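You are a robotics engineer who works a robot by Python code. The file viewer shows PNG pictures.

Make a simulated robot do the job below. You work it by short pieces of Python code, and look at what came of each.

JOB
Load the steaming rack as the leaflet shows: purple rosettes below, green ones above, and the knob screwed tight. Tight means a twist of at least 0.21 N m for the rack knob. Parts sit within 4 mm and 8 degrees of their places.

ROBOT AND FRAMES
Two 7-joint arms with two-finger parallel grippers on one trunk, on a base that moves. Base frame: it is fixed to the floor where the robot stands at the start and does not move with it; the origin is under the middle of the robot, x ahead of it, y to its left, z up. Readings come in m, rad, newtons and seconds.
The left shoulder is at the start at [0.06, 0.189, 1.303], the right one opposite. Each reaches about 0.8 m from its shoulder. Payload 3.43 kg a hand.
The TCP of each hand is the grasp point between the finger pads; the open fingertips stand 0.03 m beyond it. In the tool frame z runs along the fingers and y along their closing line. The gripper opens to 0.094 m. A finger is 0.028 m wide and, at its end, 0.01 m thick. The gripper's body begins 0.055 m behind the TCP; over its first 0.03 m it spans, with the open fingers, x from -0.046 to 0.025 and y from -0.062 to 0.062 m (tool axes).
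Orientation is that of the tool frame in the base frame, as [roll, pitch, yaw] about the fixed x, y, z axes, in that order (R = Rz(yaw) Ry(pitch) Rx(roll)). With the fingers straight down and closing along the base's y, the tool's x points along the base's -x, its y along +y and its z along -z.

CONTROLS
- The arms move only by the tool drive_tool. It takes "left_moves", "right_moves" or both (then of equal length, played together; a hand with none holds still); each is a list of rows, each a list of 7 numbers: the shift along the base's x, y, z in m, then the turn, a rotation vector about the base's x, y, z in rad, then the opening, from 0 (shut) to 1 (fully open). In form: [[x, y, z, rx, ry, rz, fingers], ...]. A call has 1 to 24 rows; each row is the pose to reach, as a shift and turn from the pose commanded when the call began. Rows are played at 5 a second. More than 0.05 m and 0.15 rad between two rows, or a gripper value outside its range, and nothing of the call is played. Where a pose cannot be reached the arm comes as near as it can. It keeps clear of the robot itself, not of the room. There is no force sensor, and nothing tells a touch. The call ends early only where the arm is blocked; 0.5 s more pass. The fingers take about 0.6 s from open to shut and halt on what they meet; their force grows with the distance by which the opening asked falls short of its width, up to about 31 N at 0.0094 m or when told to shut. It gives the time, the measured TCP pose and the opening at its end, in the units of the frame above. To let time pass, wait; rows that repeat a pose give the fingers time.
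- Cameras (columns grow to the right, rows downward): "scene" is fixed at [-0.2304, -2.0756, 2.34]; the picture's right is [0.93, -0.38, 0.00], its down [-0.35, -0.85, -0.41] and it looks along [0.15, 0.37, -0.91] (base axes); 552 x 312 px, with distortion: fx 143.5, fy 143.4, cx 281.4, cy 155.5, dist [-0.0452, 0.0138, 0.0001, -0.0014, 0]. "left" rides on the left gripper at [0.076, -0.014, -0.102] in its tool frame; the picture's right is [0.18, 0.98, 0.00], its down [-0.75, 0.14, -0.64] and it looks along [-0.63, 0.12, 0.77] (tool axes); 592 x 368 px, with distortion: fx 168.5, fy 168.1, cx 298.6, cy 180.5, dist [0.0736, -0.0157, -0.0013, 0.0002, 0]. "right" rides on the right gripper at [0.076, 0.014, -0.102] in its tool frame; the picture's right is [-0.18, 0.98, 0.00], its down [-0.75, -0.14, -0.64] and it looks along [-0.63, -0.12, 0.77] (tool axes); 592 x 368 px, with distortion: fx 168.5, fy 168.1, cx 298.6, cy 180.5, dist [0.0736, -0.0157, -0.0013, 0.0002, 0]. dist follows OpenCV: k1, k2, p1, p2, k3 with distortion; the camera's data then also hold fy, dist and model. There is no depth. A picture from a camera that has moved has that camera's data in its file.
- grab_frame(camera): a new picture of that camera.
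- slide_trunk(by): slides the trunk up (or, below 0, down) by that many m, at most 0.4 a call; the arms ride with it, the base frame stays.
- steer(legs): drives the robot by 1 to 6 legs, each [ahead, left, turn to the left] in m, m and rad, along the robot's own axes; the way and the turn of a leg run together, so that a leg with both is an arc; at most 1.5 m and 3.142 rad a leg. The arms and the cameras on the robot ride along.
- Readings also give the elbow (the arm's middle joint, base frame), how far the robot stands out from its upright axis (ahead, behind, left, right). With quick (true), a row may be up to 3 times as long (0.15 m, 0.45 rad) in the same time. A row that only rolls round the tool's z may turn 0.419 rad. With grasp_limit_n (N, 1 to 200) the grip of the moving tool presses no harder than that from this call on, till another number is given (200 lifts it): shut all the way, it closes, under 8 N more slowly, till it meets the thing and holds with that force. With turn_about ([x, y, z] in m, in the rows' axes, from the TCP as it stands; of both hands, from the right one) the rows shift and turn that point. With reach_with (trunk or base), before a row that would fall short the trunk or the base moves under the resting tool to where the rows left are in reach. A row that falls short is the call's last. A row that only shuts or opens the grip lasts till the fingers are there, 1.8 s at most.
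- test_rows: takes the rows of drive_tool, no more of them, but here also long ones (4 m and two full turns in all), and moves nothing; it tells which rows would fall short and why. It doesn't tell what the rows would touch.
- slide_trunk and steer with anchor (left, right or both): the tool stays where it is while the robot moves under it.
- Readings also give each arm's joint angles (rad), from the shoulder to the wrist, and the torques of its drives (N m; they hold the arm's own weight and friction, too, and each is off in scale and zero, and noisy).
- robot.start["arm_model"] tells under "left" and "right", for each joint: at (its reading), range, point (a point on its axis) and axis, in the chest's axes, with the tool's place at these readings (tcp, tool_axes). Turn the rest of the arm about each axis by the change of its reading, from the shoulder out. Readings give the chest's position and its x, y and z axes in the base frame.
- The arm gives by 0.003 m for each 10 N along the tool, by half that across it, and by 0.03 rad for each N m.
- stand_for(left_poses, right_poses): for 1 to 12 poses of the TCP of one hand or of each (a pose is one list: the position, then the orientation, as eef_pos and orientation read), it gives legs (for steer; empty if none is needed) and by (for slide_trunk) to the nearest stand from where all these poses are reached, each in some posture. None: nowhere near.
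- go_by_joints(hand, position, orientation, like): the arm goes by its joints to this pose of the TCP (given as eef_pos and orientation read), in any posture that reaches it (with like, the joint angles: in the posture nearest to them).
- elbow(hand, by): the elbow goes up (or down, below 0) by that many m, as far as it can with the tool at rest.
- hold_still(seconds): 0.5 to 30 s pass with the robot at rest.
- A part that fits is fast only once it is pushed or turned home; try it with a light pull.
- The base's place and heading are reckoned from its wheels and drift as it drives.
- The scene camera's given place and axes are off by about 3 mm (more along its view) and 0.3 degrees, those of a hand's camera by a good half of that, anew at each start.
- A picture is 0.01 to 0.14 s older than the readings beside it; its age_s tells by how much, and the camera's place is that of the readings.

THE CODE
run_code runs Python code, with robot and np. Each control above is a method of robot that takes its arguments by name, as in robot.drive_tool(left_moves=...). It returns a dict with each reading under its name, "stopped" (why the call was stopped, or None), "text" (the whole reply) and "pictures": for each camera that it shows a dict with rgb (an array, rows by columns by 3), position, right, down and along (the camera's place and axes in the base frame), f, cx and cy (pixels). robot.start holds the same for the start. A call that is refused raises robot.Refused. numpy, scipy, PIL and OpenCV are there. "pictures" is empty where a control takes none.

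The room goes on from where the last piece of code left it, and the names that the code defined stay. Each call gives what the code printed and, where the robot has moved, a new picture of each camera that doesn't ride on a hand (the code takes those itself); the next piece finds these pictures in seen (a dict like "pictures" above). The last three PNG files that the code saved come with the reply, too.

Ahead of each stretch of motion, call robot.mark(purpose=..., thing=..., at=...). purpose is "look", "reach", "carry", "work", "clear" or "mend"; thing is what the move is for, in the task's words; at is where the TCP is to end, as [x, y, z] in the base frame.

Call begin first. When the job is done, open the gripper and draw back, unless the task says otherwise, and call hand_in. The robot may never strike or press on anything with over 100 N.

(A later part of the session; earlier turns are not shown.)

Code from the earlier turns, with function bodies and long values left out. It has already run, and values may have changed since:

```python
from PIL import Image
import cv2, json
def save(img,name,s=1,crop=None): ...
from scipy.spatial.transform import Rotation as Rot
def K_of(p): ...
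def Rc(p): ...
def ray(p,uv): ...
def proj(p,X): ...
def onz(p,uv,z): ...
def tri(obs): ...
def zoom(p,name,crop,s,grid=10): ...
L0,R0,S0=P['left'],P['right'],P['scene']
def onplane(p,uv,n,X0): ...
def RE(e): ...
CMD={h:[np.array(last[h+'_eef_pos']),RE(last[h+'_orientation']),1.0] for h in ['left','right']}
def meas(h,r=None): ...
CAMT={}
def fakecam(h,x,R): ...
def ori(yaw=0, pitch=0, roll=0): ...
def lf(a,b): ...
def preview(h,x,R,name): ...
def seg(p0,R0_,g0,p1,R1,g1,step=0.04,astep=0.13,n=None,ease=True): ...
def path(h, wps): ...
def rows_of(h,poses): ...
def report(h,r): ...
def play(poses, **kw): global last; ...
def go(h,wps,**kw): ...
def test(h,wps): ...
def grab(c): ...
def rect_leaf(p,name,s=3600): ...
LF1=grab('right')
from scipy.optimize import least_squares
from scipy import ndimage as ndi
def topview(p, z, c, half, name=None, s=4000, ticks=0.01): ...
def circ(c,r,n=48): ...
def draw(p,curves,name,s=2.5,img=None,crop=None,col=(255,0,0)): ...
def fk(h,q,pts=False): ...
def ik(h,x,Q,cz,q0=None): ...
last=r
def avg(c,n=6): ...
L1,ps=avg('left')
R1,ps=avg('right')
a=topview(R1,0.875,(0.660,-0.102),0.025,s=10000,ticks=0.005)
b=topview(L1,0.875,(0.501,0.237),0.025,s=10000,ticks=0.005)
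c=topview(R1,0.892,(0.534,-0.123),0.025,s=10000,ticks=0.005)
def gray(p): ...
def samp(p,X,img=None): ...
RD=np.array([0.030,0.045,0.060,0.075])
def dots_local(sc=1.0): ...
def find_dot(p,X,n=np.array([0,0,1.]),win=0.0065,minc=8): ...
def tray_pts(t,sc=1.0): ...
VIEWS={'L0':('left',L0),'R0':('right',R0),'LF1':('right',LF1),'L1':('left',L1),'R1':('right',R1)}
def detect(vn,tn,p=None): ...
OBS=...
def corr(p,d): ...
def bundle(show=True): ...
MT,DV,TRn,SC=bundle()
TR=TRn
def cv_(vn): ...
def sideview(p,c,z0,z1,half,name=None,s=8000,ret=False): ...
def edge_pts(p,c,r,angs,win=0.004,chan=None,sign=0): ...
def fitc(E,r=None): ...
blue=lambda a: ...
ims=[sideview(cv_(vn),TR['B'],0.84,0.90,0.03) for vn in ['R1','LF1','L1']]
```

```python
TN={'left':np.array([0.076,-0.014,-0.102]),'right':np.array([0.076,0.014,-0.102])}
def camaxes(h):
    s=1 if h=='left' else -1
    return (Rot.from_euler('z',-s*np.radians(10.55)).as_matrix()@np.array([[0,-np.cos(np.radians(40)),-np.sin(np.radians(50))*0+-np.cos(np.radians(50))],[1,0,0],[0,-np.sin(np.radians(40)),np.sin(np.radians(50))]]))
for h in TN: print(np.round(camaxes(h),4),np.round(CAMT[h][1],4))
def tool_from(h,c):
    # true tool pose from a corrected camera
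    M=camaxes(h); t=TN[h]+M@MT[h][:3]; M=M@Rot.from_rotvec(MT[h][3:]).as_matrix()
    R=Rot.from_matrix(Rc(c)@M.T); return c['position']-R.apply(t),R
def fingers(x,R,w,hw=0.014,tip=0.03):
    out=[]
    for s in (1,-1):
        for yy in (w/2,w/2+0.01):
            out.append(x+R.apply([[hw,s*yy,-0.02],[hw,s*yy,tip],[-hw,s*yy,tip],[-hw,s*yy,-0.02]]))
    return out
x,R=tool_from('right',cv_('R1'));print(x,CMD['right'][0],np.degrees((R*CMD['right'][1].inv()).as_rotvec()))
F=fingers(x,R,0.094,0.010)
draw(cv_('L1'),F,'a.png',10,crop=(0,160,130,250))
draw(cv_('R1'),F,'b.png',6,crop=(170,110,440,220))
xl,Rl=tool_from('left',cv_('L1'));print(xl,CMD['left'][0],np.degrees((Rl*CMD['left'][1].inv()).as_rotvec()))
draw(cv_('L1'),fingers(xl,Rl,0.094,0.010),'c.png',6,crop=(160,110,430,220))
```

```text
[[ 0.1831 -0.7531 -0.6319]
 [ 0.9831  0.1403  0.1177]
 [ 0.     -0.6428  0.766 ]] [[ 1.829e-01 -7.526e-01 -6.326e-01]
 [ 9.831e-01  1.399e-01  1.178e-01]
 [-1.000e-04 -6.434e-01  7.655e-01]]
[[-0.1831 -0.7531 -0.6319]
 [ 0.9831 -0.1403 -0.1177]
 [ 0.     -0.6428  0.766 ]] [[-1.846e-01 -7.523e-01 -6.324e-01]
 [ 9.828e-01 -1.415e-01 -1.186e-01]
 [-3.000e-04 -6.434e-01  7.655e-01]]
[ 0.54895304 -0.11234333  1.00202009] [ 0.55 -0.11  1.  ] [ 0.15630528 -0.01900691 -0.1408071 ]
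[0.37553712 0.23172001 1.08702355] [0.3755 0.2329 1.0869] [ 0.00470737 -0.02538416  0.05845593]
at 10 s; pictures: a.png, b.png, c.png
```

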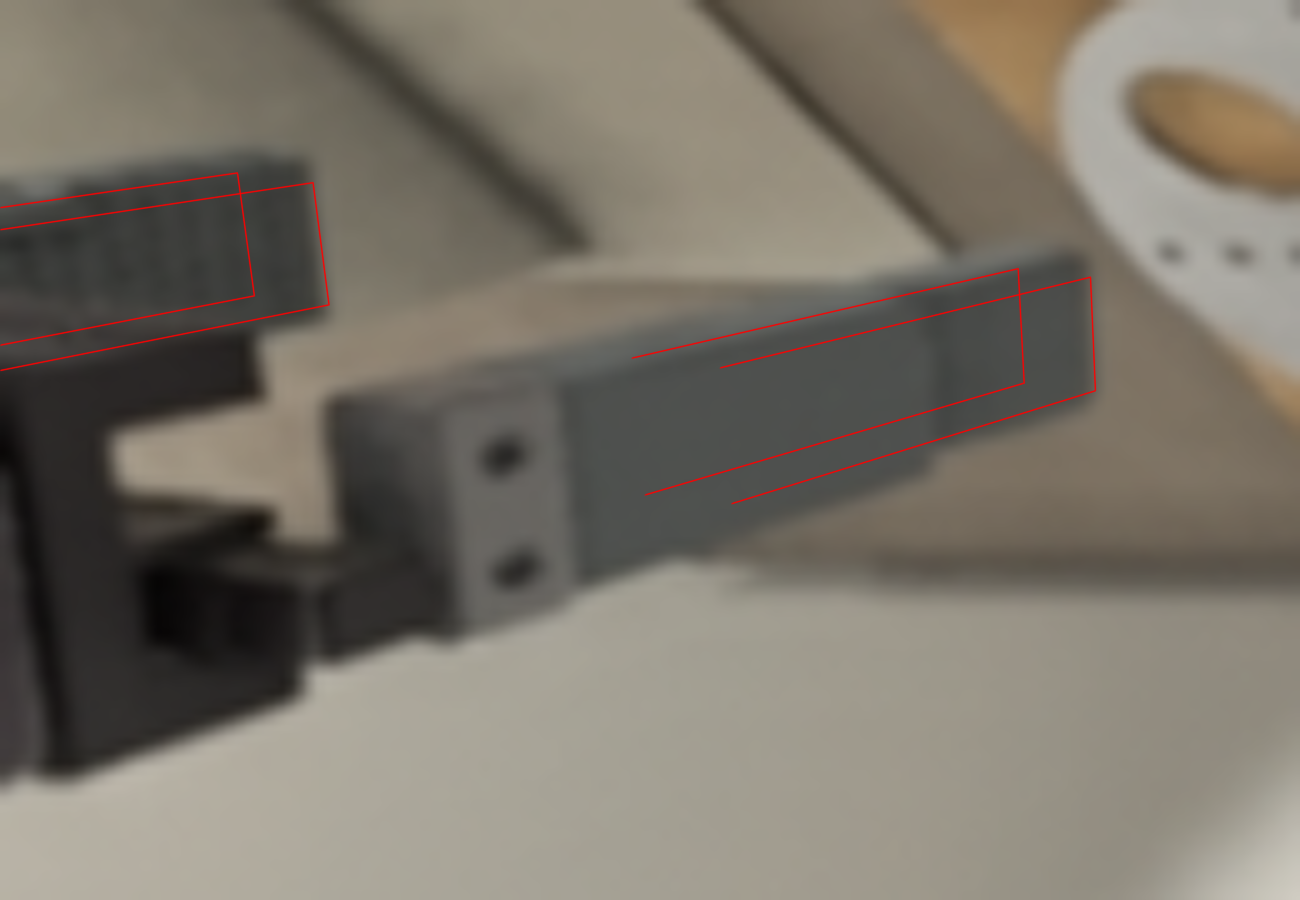

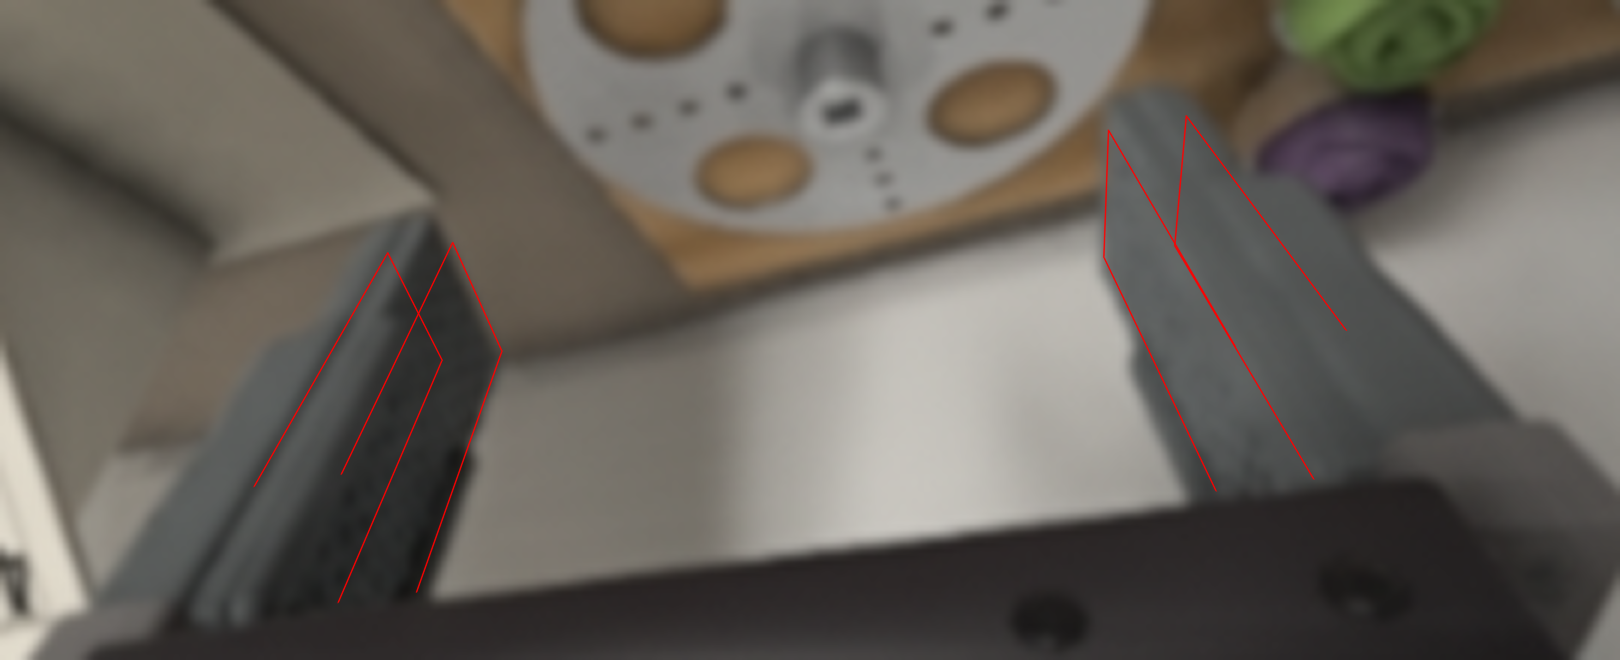

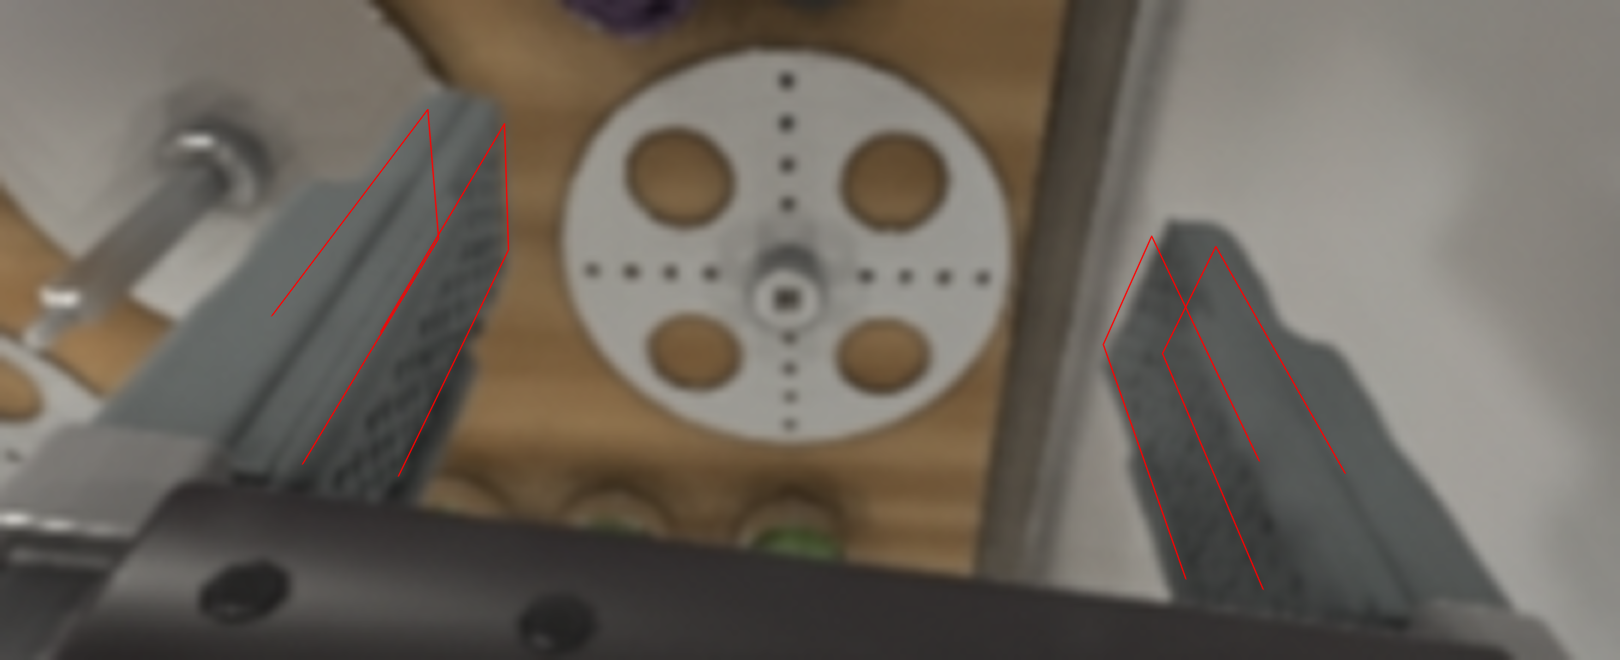

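```python
OFF={'right':np.array([-0.0012,-0.0012,0.0017]),'left':np.array([-0.0005,-0.0005,0.0005])}  # true - commanded
RB=ori(0,28)
zt=RB.apply([0,0,1])
gB=np.array([TR['B'][0]-0.001,TR['B'][1],0.864])-0.03*zt
print(gB)
pre=gB-0.025*zt
test('right',[dict(p=pre-OFF['right'],g=0.55),dict(p=gB-OFF['right']),dict(p=gB+[-0.02,0,0.12]),dict(p=[0.477,0.0445,1.015]),dict(p=[0.477,0.0445,0.906])])
```

```text
[ 0.64744545 -0.10148393  0.89048843]
18 every row is in reach
at 10 s; pictures: scene
```

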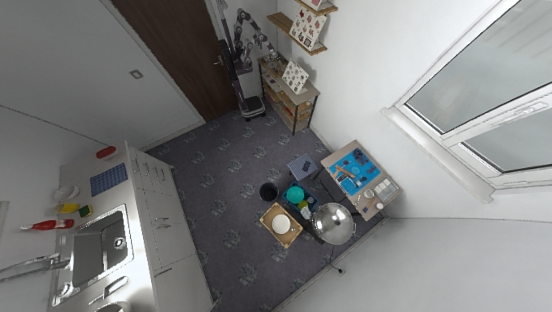

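```python
robot.mark(purpose='reach',thing='tray',at=gB.tolist())
go('right',[dict(p=pre-OFF['right'],g=0.55,step=0.03)])
print(last['right_joint angles'])
R2,_=avg('right',4)
VIEWS['R2']=('right',R2)
OBS+=detect('R2','B',corr(R2,MT['right']))
MT,DV,TR,SC=bundle()
x,R=tool_from('right',cv_('R2'));print(x,(x-CMD['right'][0])*1000,np.degrees((R*CMD['right'][1].inv()).as_rotvec()))
draw(cv_('R2'),fingers(x,R,last['right_gripper_width'],0.012)+[circ([*TR['B'][:2],0.8735],0.012),circ(TR['B'][:3],0.084)],'a.png',2.5)
zoom(R2,'b.png',(240,90,370,190),10)
```

```text
right t 11.2 at [ 0.6371 -0.1019  0.9091] err mm [ 0.2 -1.6 -1.8] rot err deg [-0.18  0.27 -0.36] w 0.0521 stopped None
[-0.18, 1.127, 0.098, 1.311, 2.536, -0.154, -2.379]
R2 B [1, 2, 3, 4, 5, 6, 7, 8, 9, 10, 11, 12, 14, 15]
rms px 0.09055626655142061 scale 0.9971016747869502
left [ 1.1   1.88 -1.96 -0.89 -0.03 -0.97]
right [-0.99 -0.36 -0.02 -3.72  0.46  0.63]
L0 [-0.1   0.08  0.14  0.15  0.82 -0.23]
R0 [ 0.83  0.17  0.65 -1.62 -0.71 -1.59]
LF1 [-0.37 -0.97  0.04  0.31 -0.23 -0.27]
L1 [ 0.3   0.23 -0.49 -0.37 -0.83 -0.01]
R1 [ 0.08  1.34 -0.55 -0.83  0.04  0.61]
R2 [-0.69 -0.42 -0.11  1.21  1.05  1.35]
A [0.5044 0.2391 0.8563] 9.467726027060307
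B [ 0.6628 -0.1014  0.8563] 9.139120692696343
[ 0.63608487 -0.10239041  0.90977257] [-0.82379799 -2.10648151 -1.08955175] [-0.06777669  0.38338601 -0.26034313]
at 11 s; pictures: scene, a.png, b.png
```

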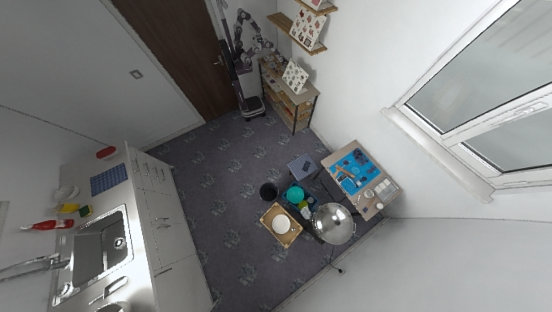

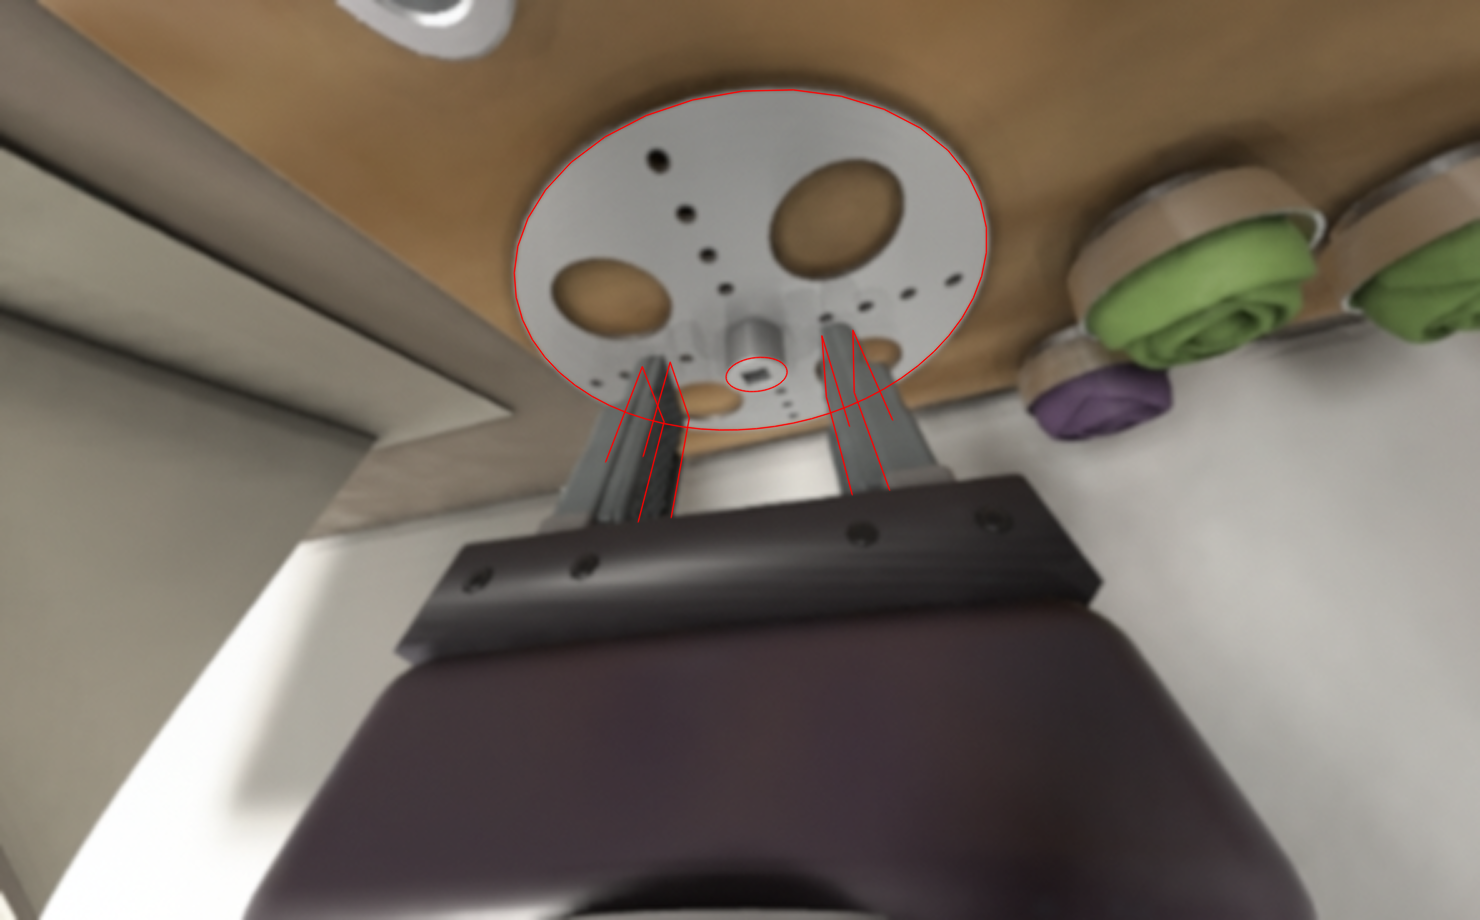

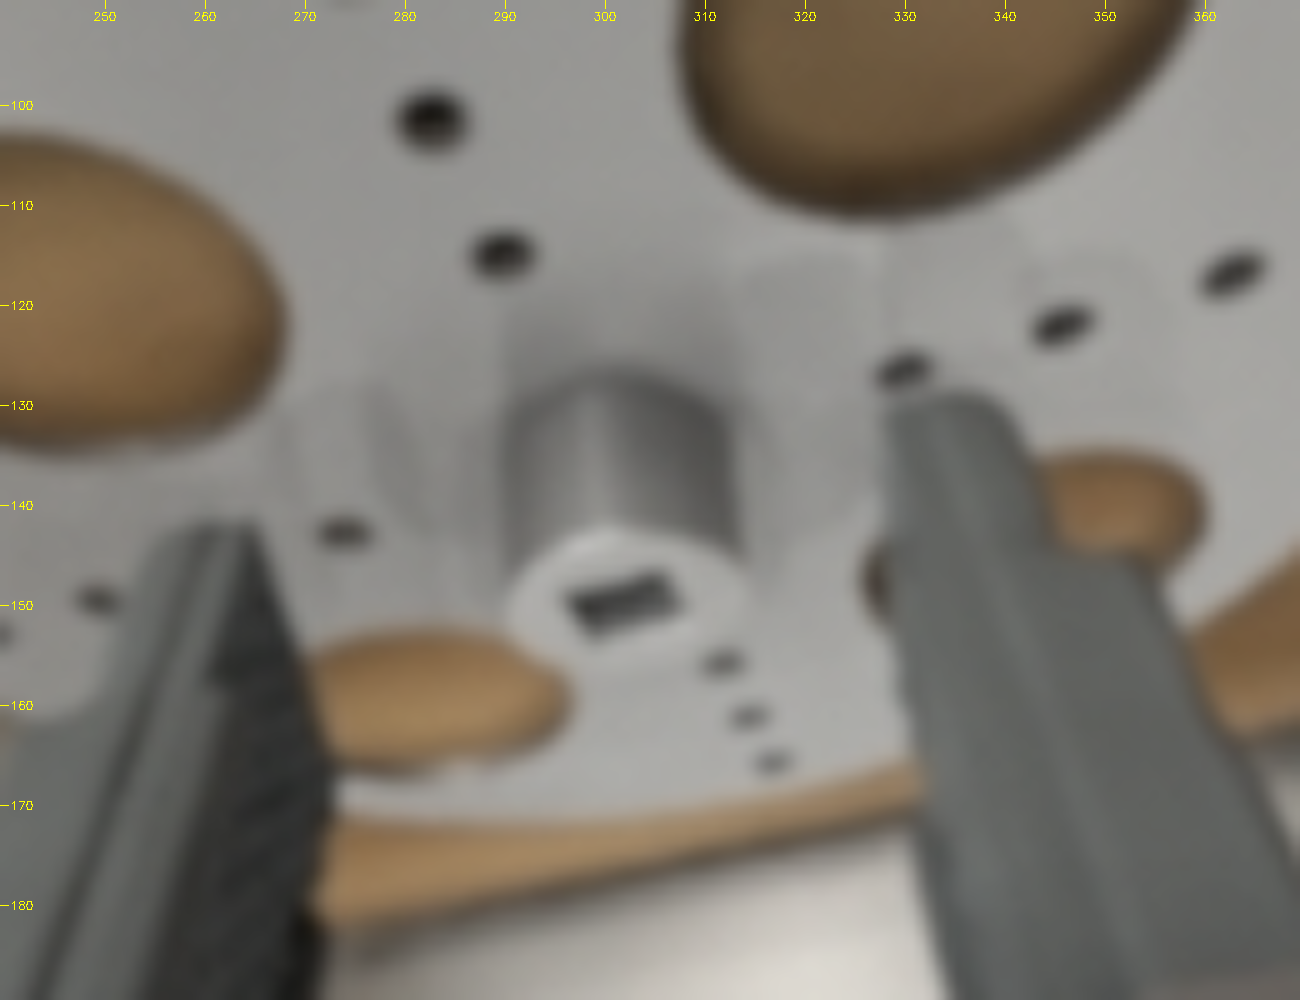

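```python
tgt=np.array([0.6628,-0.1014,0.8652])-0.03*zt
d=tgt-x;print(d)
go('right',[dict(p=CMD['right'][0]+d,g=0.42,n=2),dict(g=0.0,n=1)])
R3,_=avg('right',4)
def pnp_tray(p,t0,R0_=None,idx=None,show=True):
    # pose of a tray (centre of top face, rotation) as seen by camera p
    c=np.array(t0[:3]);R=Rot.from_euler('z',t0[3]) if R0_ is None else R0_
    D=dots_local(SC);o=[]
    for i in (idx or range(16)):
        uv=find_dot(p,c+R.apply(D[i]),R.apply([0,0,1.]))
        if uv is not None:o.append((i,uv))
    ii=[k[0] for k in o];U=np.array([k[1] for k in o])
    f=lambda q:np.r_[(proj(p,c+q[:3]+(Rot.from_rotvec(q[3:])*R).apply(D[ii]))-U).ravel()/0.1,q[3:5]/0.02]
    s=least_squares(f,np.zeros(6),loss='soft_l1',f_scale=2,x_scale=1e-3)
    Rn=Rot.from_rotvec(s.x[3:])*R
    if show: print('dots',ii,'rms',round(np.sqrt(np.mean(s.fun[:-2]**2))*.1,3),'c',np.round(c+s.x[:3],4),'rpy',np.round(Rn.as_euler('xyz',degrees=True),2))
    return c+s.x[:3],Rn
c3=corr(R3,MT['right'])
cB,RBt=pnp_tray(c3,TR['B'])
x,R=tool_from('right',c3)
HELD=(R.inv().apply(cB-x),R.inv()*RBt);print(HELD[0])
save(R3['rgb'],'a.png',2.5)
L2,_=avg('left',4);save(L2['rgb'],'b.png',2.5)
```

```text
[ 0.01263099  0.00099041 -0.01808414]
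right t 12.6 at [ 0.6473 -0.1007  0.8925] err mm [-2.2 -1.4 -0.3] rot err deg [ 0.03  0.04 -0.19] w 0.0236 stopped None
dots [4, 5, 6, 7, 8, 9, 10, 11, 13, 14, 15] rms 0.096 c [ 0.6623 -0.1011  0.8552] rpy [-0.1   0.08  9.07]
[ 0.00393841 -0.00111552  0.03996476]
at 13 s; pictures: scene, a.png, b.png
```

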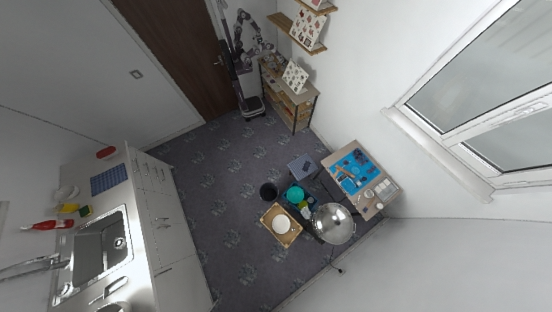

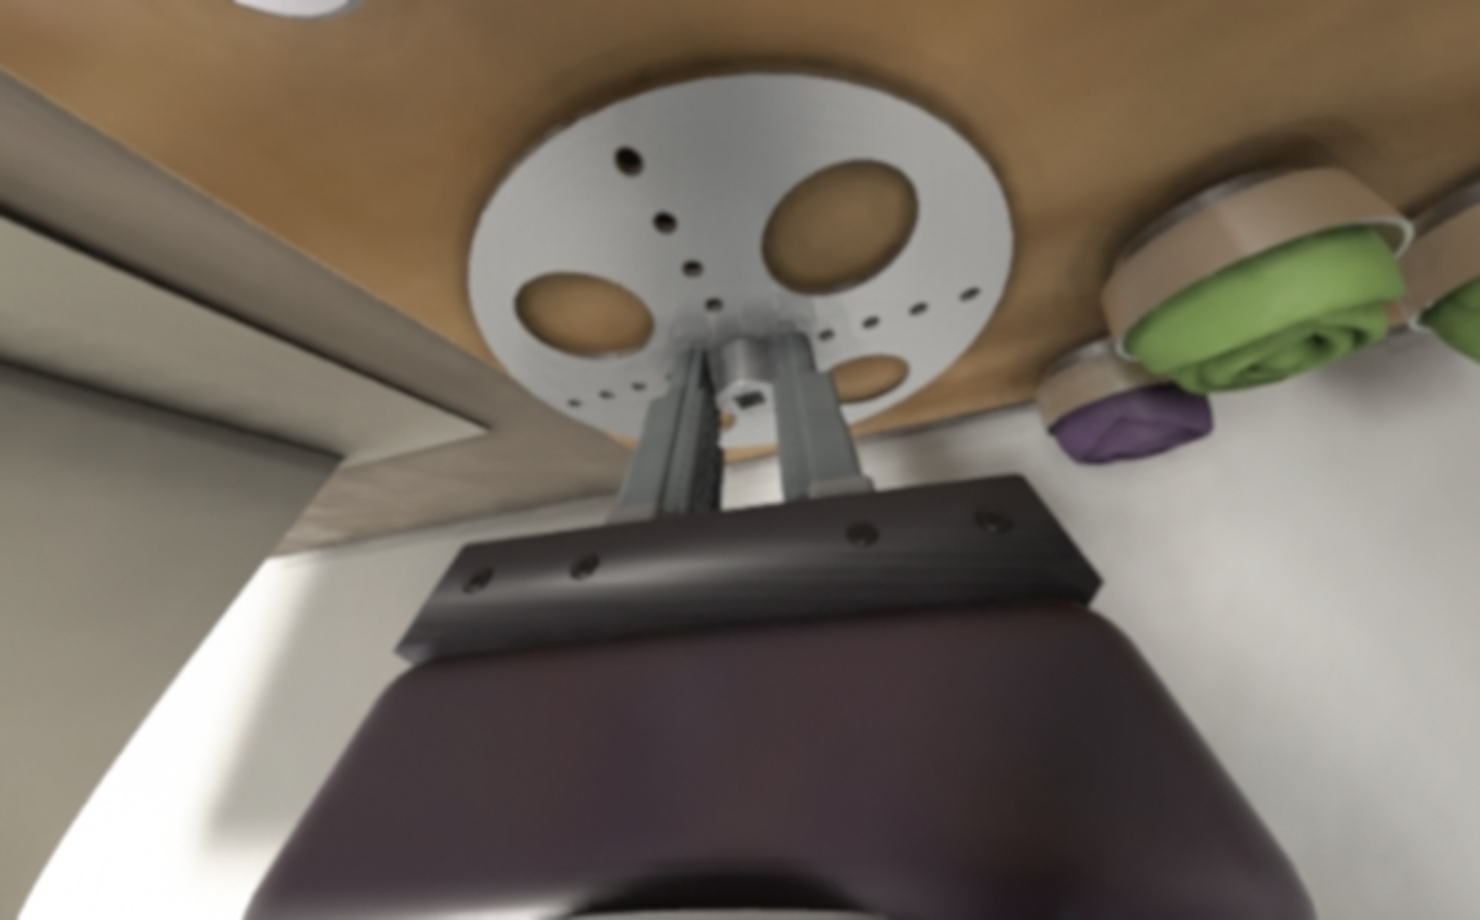

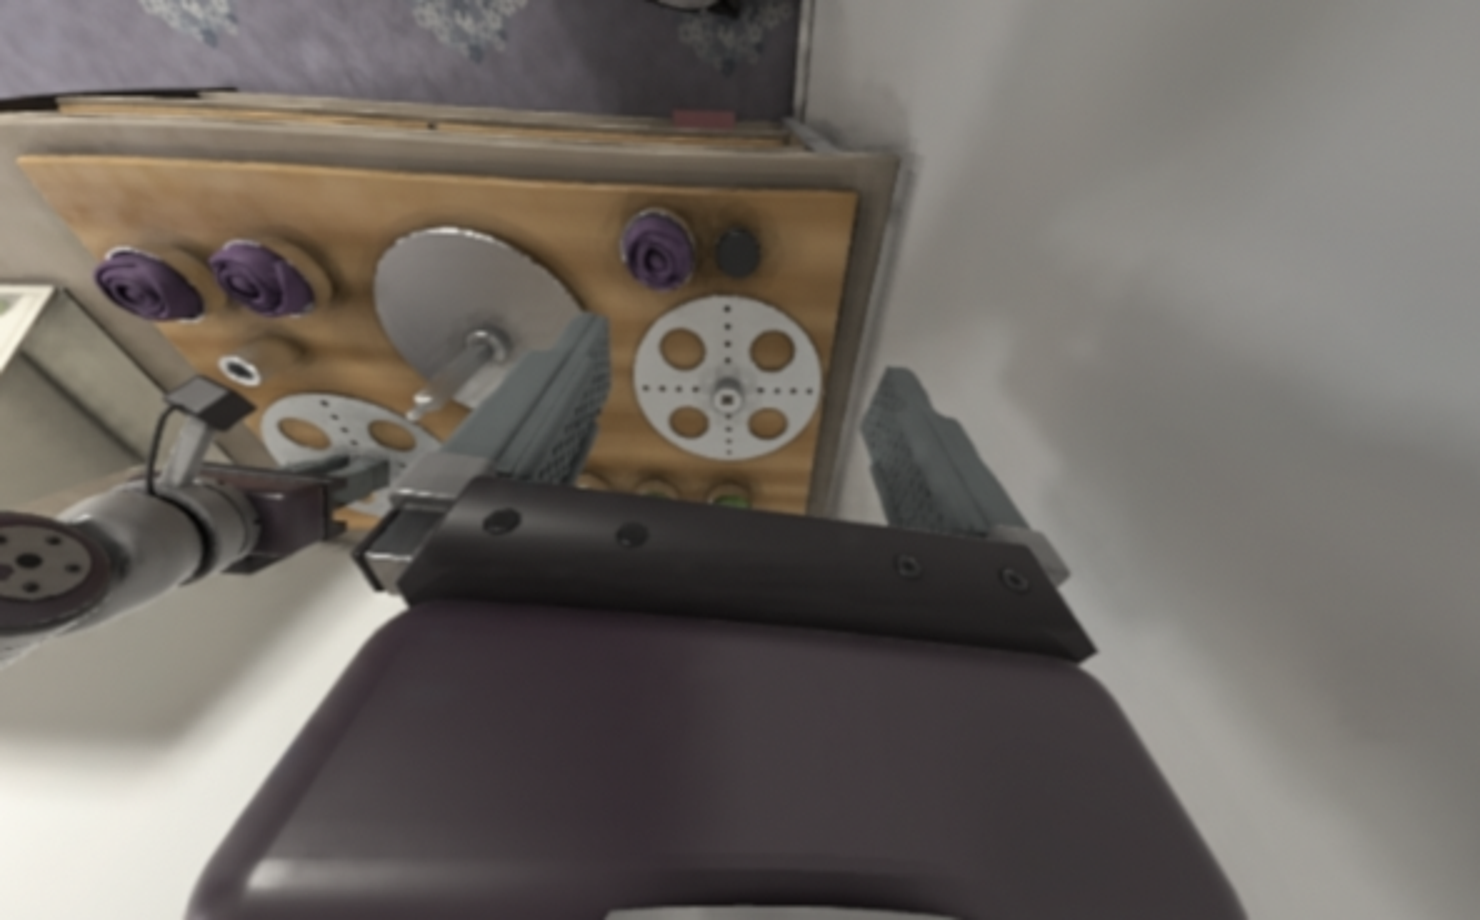

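```python
POST=np.array([0.4925,0.0448])
off=RB.apply(HELD[0]);print(off)
hov=np.array([*POST,0.983])-off-np.array([-0.001,-0.0015,0.001])
robot.mark(purpose='carry',thing='tray',at=(np.array([*POST,0.873])-off).tolist())
p0=CMD['right'][0]
go('right',[dict(p=p0+[-0.002,0,0.02],n=1),dict(p=p0+[-0.012,0.0,0.06],n=1),dict(p=p0+[-0.033,0.012,0.098],n=1),dict(p=p0+[-0.06,0.035,0.125],n=1),dict(p=p0+[-0.093,0.065,0.138],n=1),dict(p=hov+[0.014,-0.012,0.008],step=0.035),dict(p=hov,n=1)])
print(last['right_joint angles'])
R4,_=avg('right',4);L3,_=avg('left',4)
save(R4['rgb'],'a.png',2.5);save(L3['rgb'],'b.png',2.5)
c4=corr(R4,MT['right']);x,R=tool_from('right',c4)
c,Rt=pnp_tray(c4,x+R.apply(HELD[0]),R*HELD[1])
print(R.inv().apply(c-x))
```

```text
[ 0.01528491 -0.00111552 -0.03713576]
right t 15.4 at [0.4763 0.0434 1.019 ] err mm [-1.9 -4.  -0.1] rot err deg [-0.08  0.04 -0.13] w 0.0236 stopped None
[-0.63, 0.497, 0.419, 1.672, 2.046, -0.318, -1.494]
dots [4, 5, 6, 7, 8, 11, 13, 14, 15] rms 0.123 c [0.4929 0.0433 0.9826] rpy [0.06 1.79 9.18]
[ 0.00377314 -0.00105574  0.04006492]
at 15 s; pictures: scene, a.png, b.png
```

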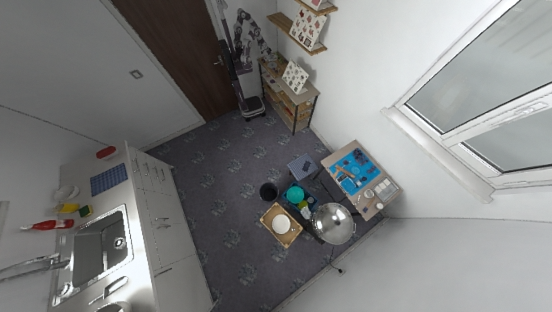

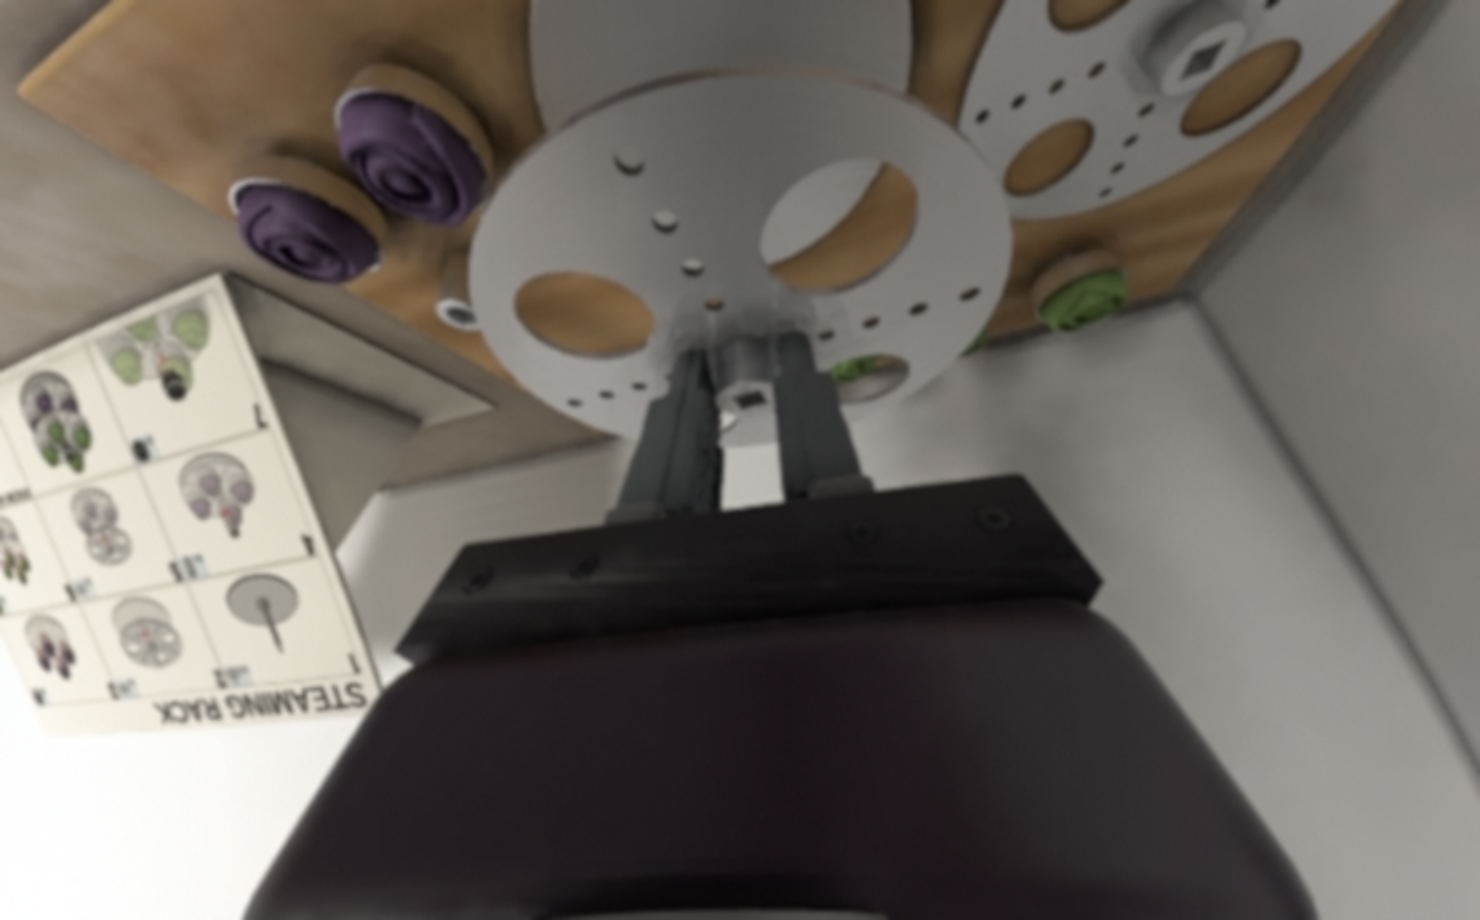

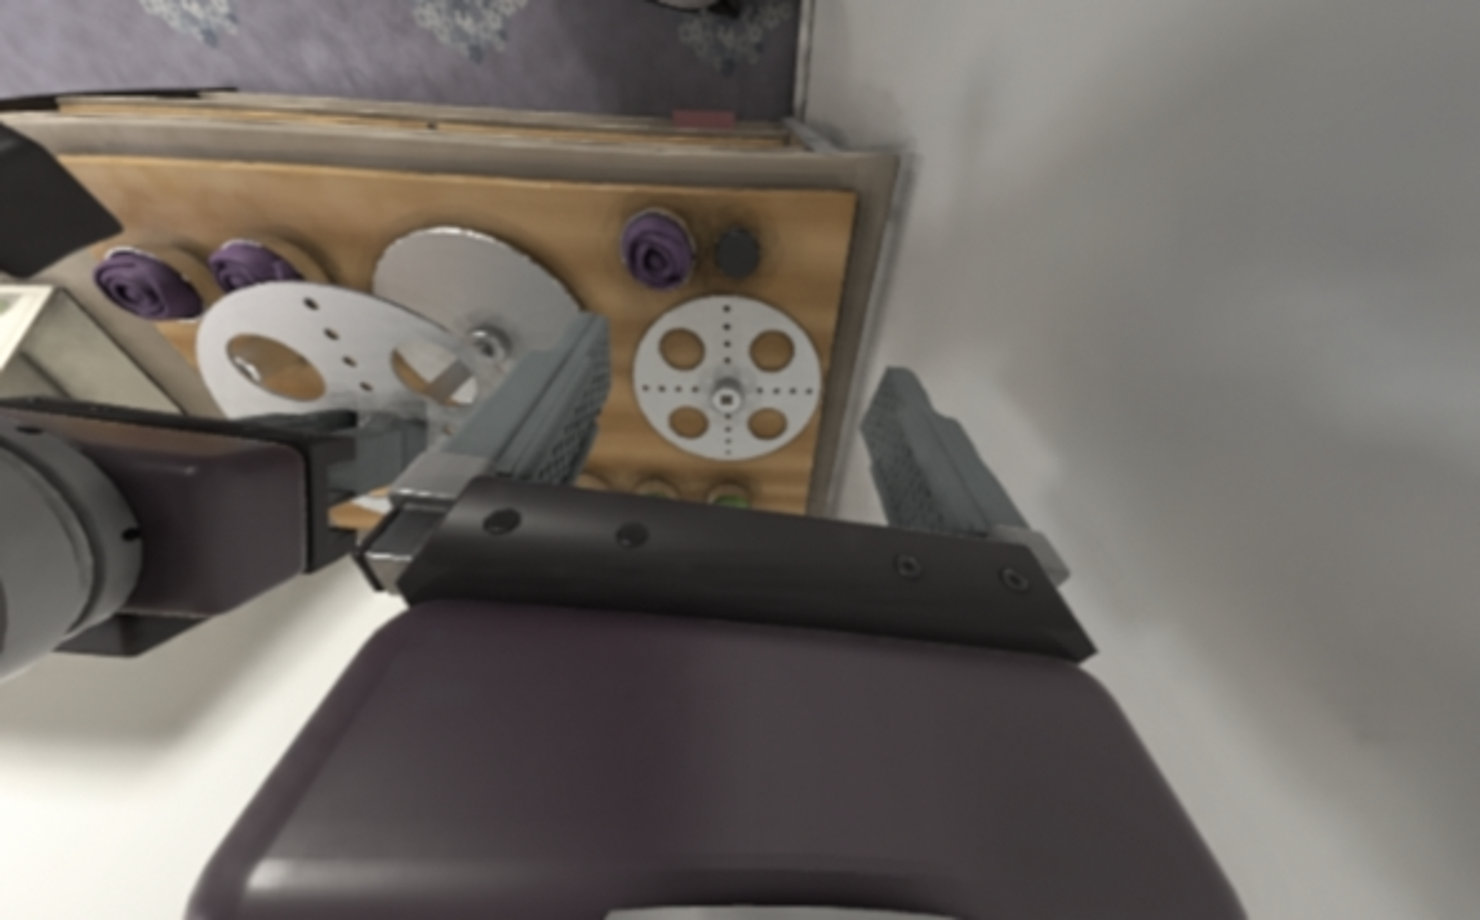

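```python
VIEWS['R4']=('right',R4);VIEWS['L3']=('left',L3)
OBS+=detect('R4','A',corr(R4,MT['right']));OBS+=detect('L3','A',corr(L3,MT['left']))
MT,DV,TR,SC=bundle()
# held tray relative to the right camera, from the grasp picture
c3=corr(R3,MT['right']);cB,RBt=pnp_tray(c3,TR['B'])
hc=(Rc(c3).T@(cB-c3['position']),Rc(c3).T@RBt.as_matrix())
c4=cv_('R4');ct=c4['position']+Rc(c4)@hc[0];Rt=Rot.from_matrix(Rc(c4)@hc[1])
print('tray by right cam',ct,Rt.as_euler('xyz',degrees=True))
l3=cv_('L3')
o=[(i,find_dot(l3,ct+Rt.apply(dots_local(SC)[i]))) for i in range(8,12)]
for i,uv in o:
    if uv is not None:
        X=ct+Rt.apply(dots_local(SC)[i]);print(i,np.round((onz(l3,uv,X[2])-X)*1000,2))
for z in [0.858,0.860]:
    E=edge_pts(c4,(0.4925,0.0448,z),0.081,np.r_[np.arange(-115,-70,3),np.arange(85,125,3),np.arange(20,60,3)],0.004,blue,-1);print(z,fitc(E))
    E=edge_pts(l3,(0.4925,0.0448,z),0.081,np.arange(120,260,4),0.004,blue,-1);print(z,fitc(E,0.081))
draw(c4,[circ(ct,0.084),circ((*POST,0.86),0.081)]+[e[:3] for e in E[:0]],'a.png',5,crop=(170,0,430,190))
draw(l3,[circ(ct,0.084),circ((*POST,0.86),0.081),[(*POST,0.86),(*POST,0.97)]]+[ct+Rt.apply(d) for d in dots_local(SC)],'b.png',8,crop=(60,80,250,200))
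sideview(l3,POST,0.85,0.985,0.03,'c.png');
```

```text
R4 A [0, 1, 2, 3, 12, 13, 14, 15]
L3 A [0, 1, 2, 3, 4, 5, 6, 7, 8, 9, 10, 11, 12, 13, 14, 15]
rms px 0.08666551471430553 scale 0.9967187542186983
left [ 0.65  2.14 -1.68 -0.76 -0.08 -0.92]
right [-0.67 -0.24 -0.21 -3.7   0.09  0.56]
L0 [ 0.21  0.02 -0.07  0.23  1.   -0.11]
R0 [ 0.77  0.15  0.83 -1.59 -0.62 -1.5 ]
LF1 [-0.33 -0.99  0.1   0.29 -0.16 -0.23]
L1 [ 0.65  0.15 -0.74 -0.36 -0.71  0.07]
R1 [ 0.01  1.31 -0.46 -0.83  0.03  0.65]
R2 [-0.83 -0.43 -0.05  1.21  1.12  1.45]
R4 [ 0.23  0.07 -0.37  0.01 -0.29 -0.23]
L3 [-0.77  0.18  0.46 -0.06 -0.28 -0.19]
A [0.5045 0.239  0.8565] 9.459755075490582
B [ 0.6627 -0.1012  0.8565] 9.12576736031662
dots [4, 5, 6, 7, 8, 9, 10, 11, 13, 14, 15] rms 0.096 c [ 0.6621 -0.1009  0.8554] rpy [-0.11  0.08  9.05]
tray by right cam [0.49228099 0.04369997 0.98304345] [-0.07667044  0.0697733   9.11764614]
8 [ 1.02 -0.74  0.  ]
9 [ 0.8 -0.8  0. ]
10 [ 1.01 -0.76  0.  ]
11 [ 0.74 -0.7   0.  ]
0.858 (array([0.49423316, 0.04533995, 0.08144432]), np.float64(0.13903916580524506), 34)
0.858 (array([0.49341156, 0.04309694, 0.0810029 ]), np.float64(0.3584830251057852), 35)
0.86 (array([0.49274264, 0.04470853, 0.08139698]), np.float64(0.21664873353238745), 36)
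0.86 (array([0.49287765, 0.04419777, 0.08062784]), np.float64(0.3792140453795917), 35)
azimuth -42.34648324872518
at 15 s; pictures: a.png, b.png, c.png
```

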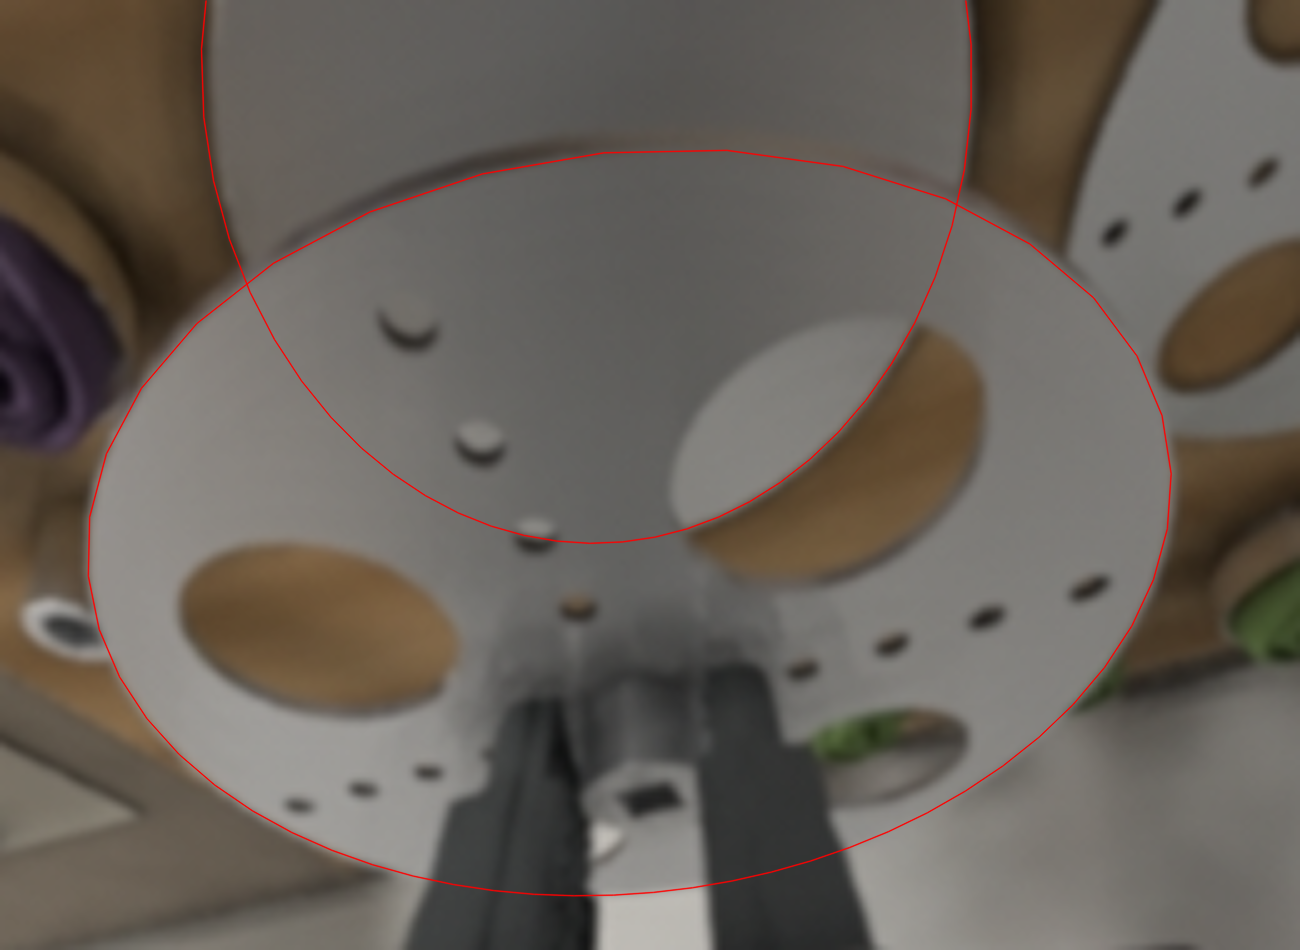

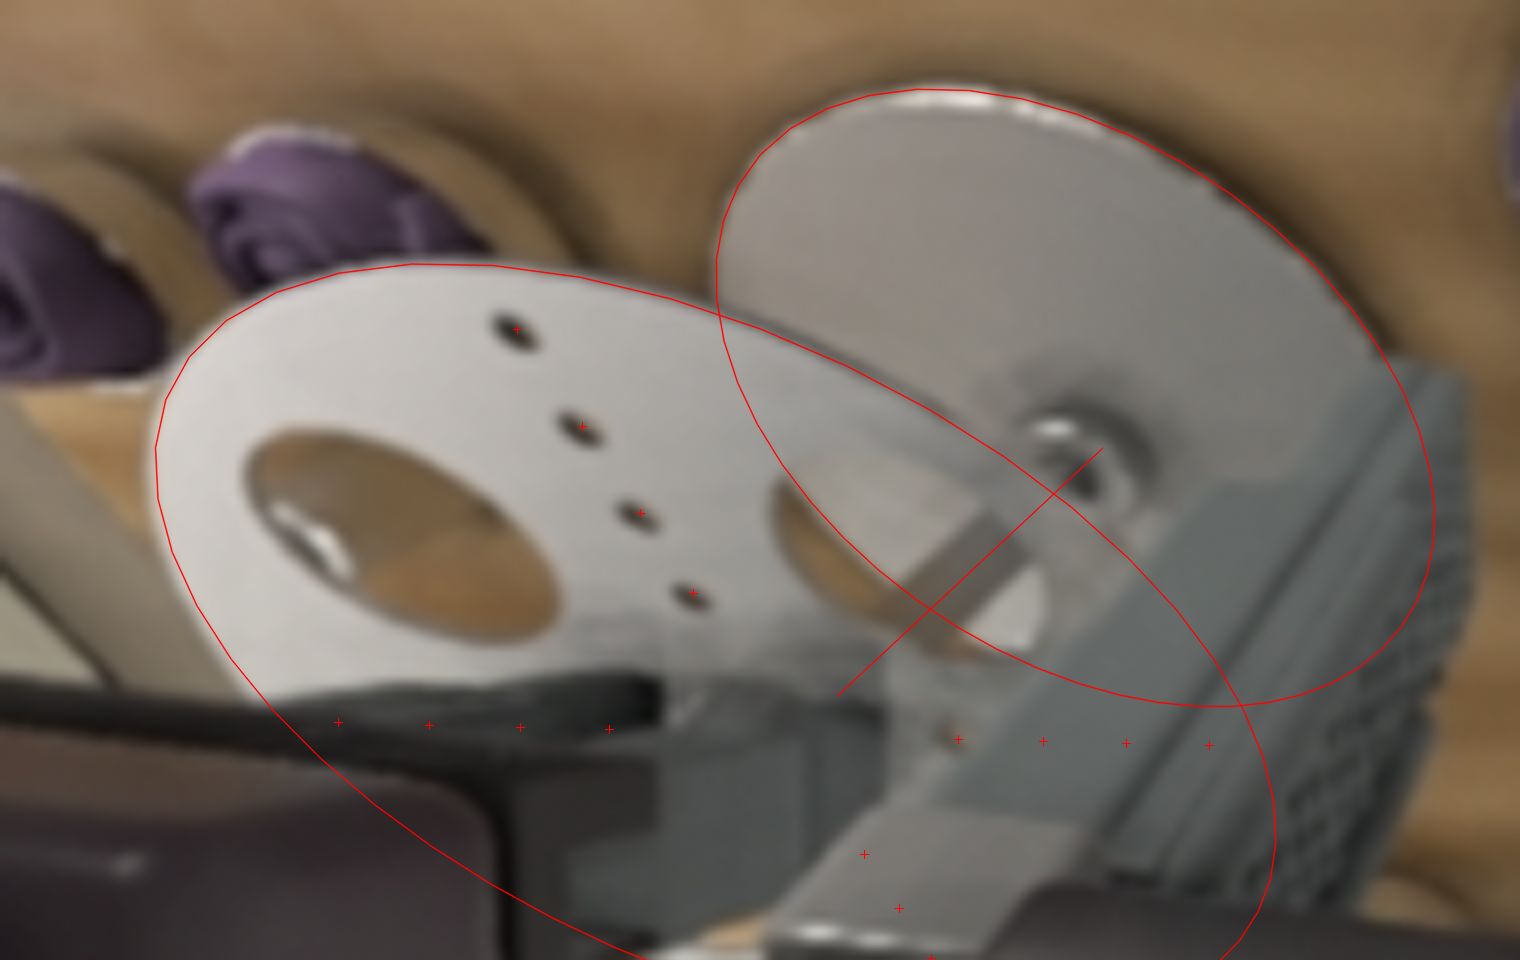

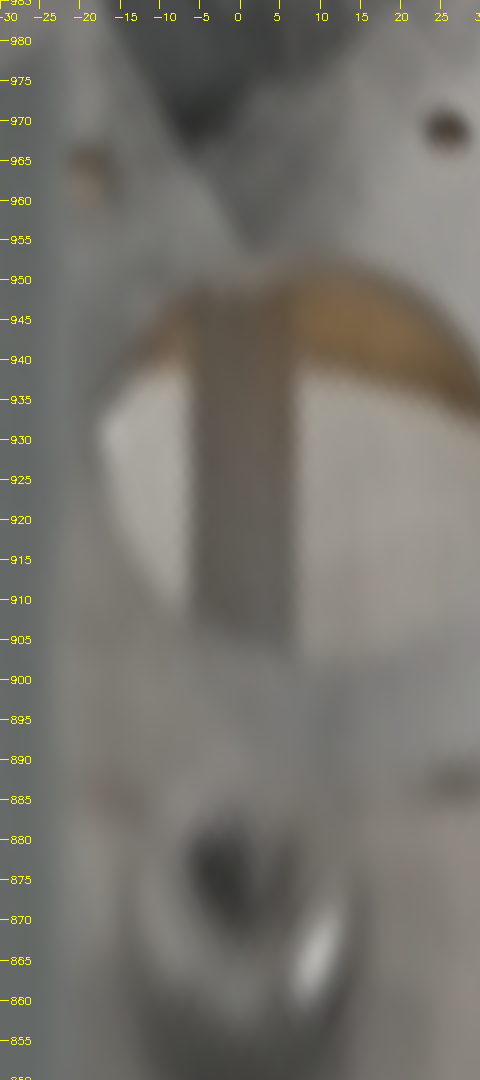

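```python
POST=np.array([0.4924,0.0446])
def locate(h,p,trays=('A',),show=True):
    # refine one camera pose against trays that lie still
    c=corr(p,MT[h]);X=[];U=[]
    for t in trays:
        for Xi in tray_pts(TR[t],SC):
            uv=find_dot(c,Xi)
            if uv is not None: X.append(Xi);U.append(uv)
    if len(X)<2: print('no dots');return c
    f=lambda d:np.r_[(proj(corr(c,d),X)-U).ravel()/0.1,d/np.r_[[.0007]*3,[.0015]*3]]
    s=least_squares(f,np.zeros(6),loss='soft_l1',f_scale=2,x_scale=1e-3)
    if show: print(h,'n',len(X),'rms',round(np.sqrt(np.mean(s.fun[:-6]**2))*.1,3),'d',np.round(s.x*1000,2))
    return corr(c,s.x)
def check_trayB():
    global R5,L5,c5,l5,ct,Rt
    R5,_=avg('right',4);L5,_=avg('left',4)
    c5=locate('right',R5);l5=locate('left',L5)
    ct=c5['position']+Rc(c5)@hc[0];Rt=Rot.from_matrix(Rc(c5)@hc[1])
    print('tray',np.round(ct,4),np.round(Rt.as_euler('xyz',degrees=True),2),'off mm',np.round((ct[:2]-POST)*1000,2))
    for c,ids in ((l5,range(8,12)),(c5,[4,5,6,7,13,14,15])):
        ee=[]
        for i in ids:
            X=ct+Rt.apply(dots_local(SC)[i]);uv=find_dot(c,X)
            if uv is not None: ee.append((onz(c,uv,X[2])-X)*1000)
        print('dots resid',len(ee),np.round(np.mean(ee,0),2) if ee else None)
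    draw(c5,[circ(ct,0.084),circ((*POST,0.86),0.081)],'a.png',5,crop=(170,0,430,210))
    draw(l5,[circ(ct,0.084),[(*POST,0.86),(*POST,0.97)]],'b.png',8,crop=(60,80,250,200))
go('right',[dict(p=CMD['right'][0]+[0,0.0008,-0.021],n=2)])
check_trayB()
```

```text
right t 16.2 at [0.477  0.0464 0.9995] err mm [-1.2 -1.8  1.4] rot err deg [-0.08  0.04 -0.13] w 0.0236 stopped None
right n 9 rms 0.051 d [-0.26  0.47  0.76 -1.08  1.87 -1.77]
left n 16 rms 0.083 d [ 0.13 -0.04  1.03  0.36  0.95 -0.67]
tray [0.4924 0.0459 0.9622] [-0.06  0.07  9.14] off mm [-0.01  1.29]
dots resid 4 [ 0.67 -0.8   0.  ]
dots resid 7 [0.2  0.11 0.  ]
at 16 s; pictures: scene, a.png, b.png
```

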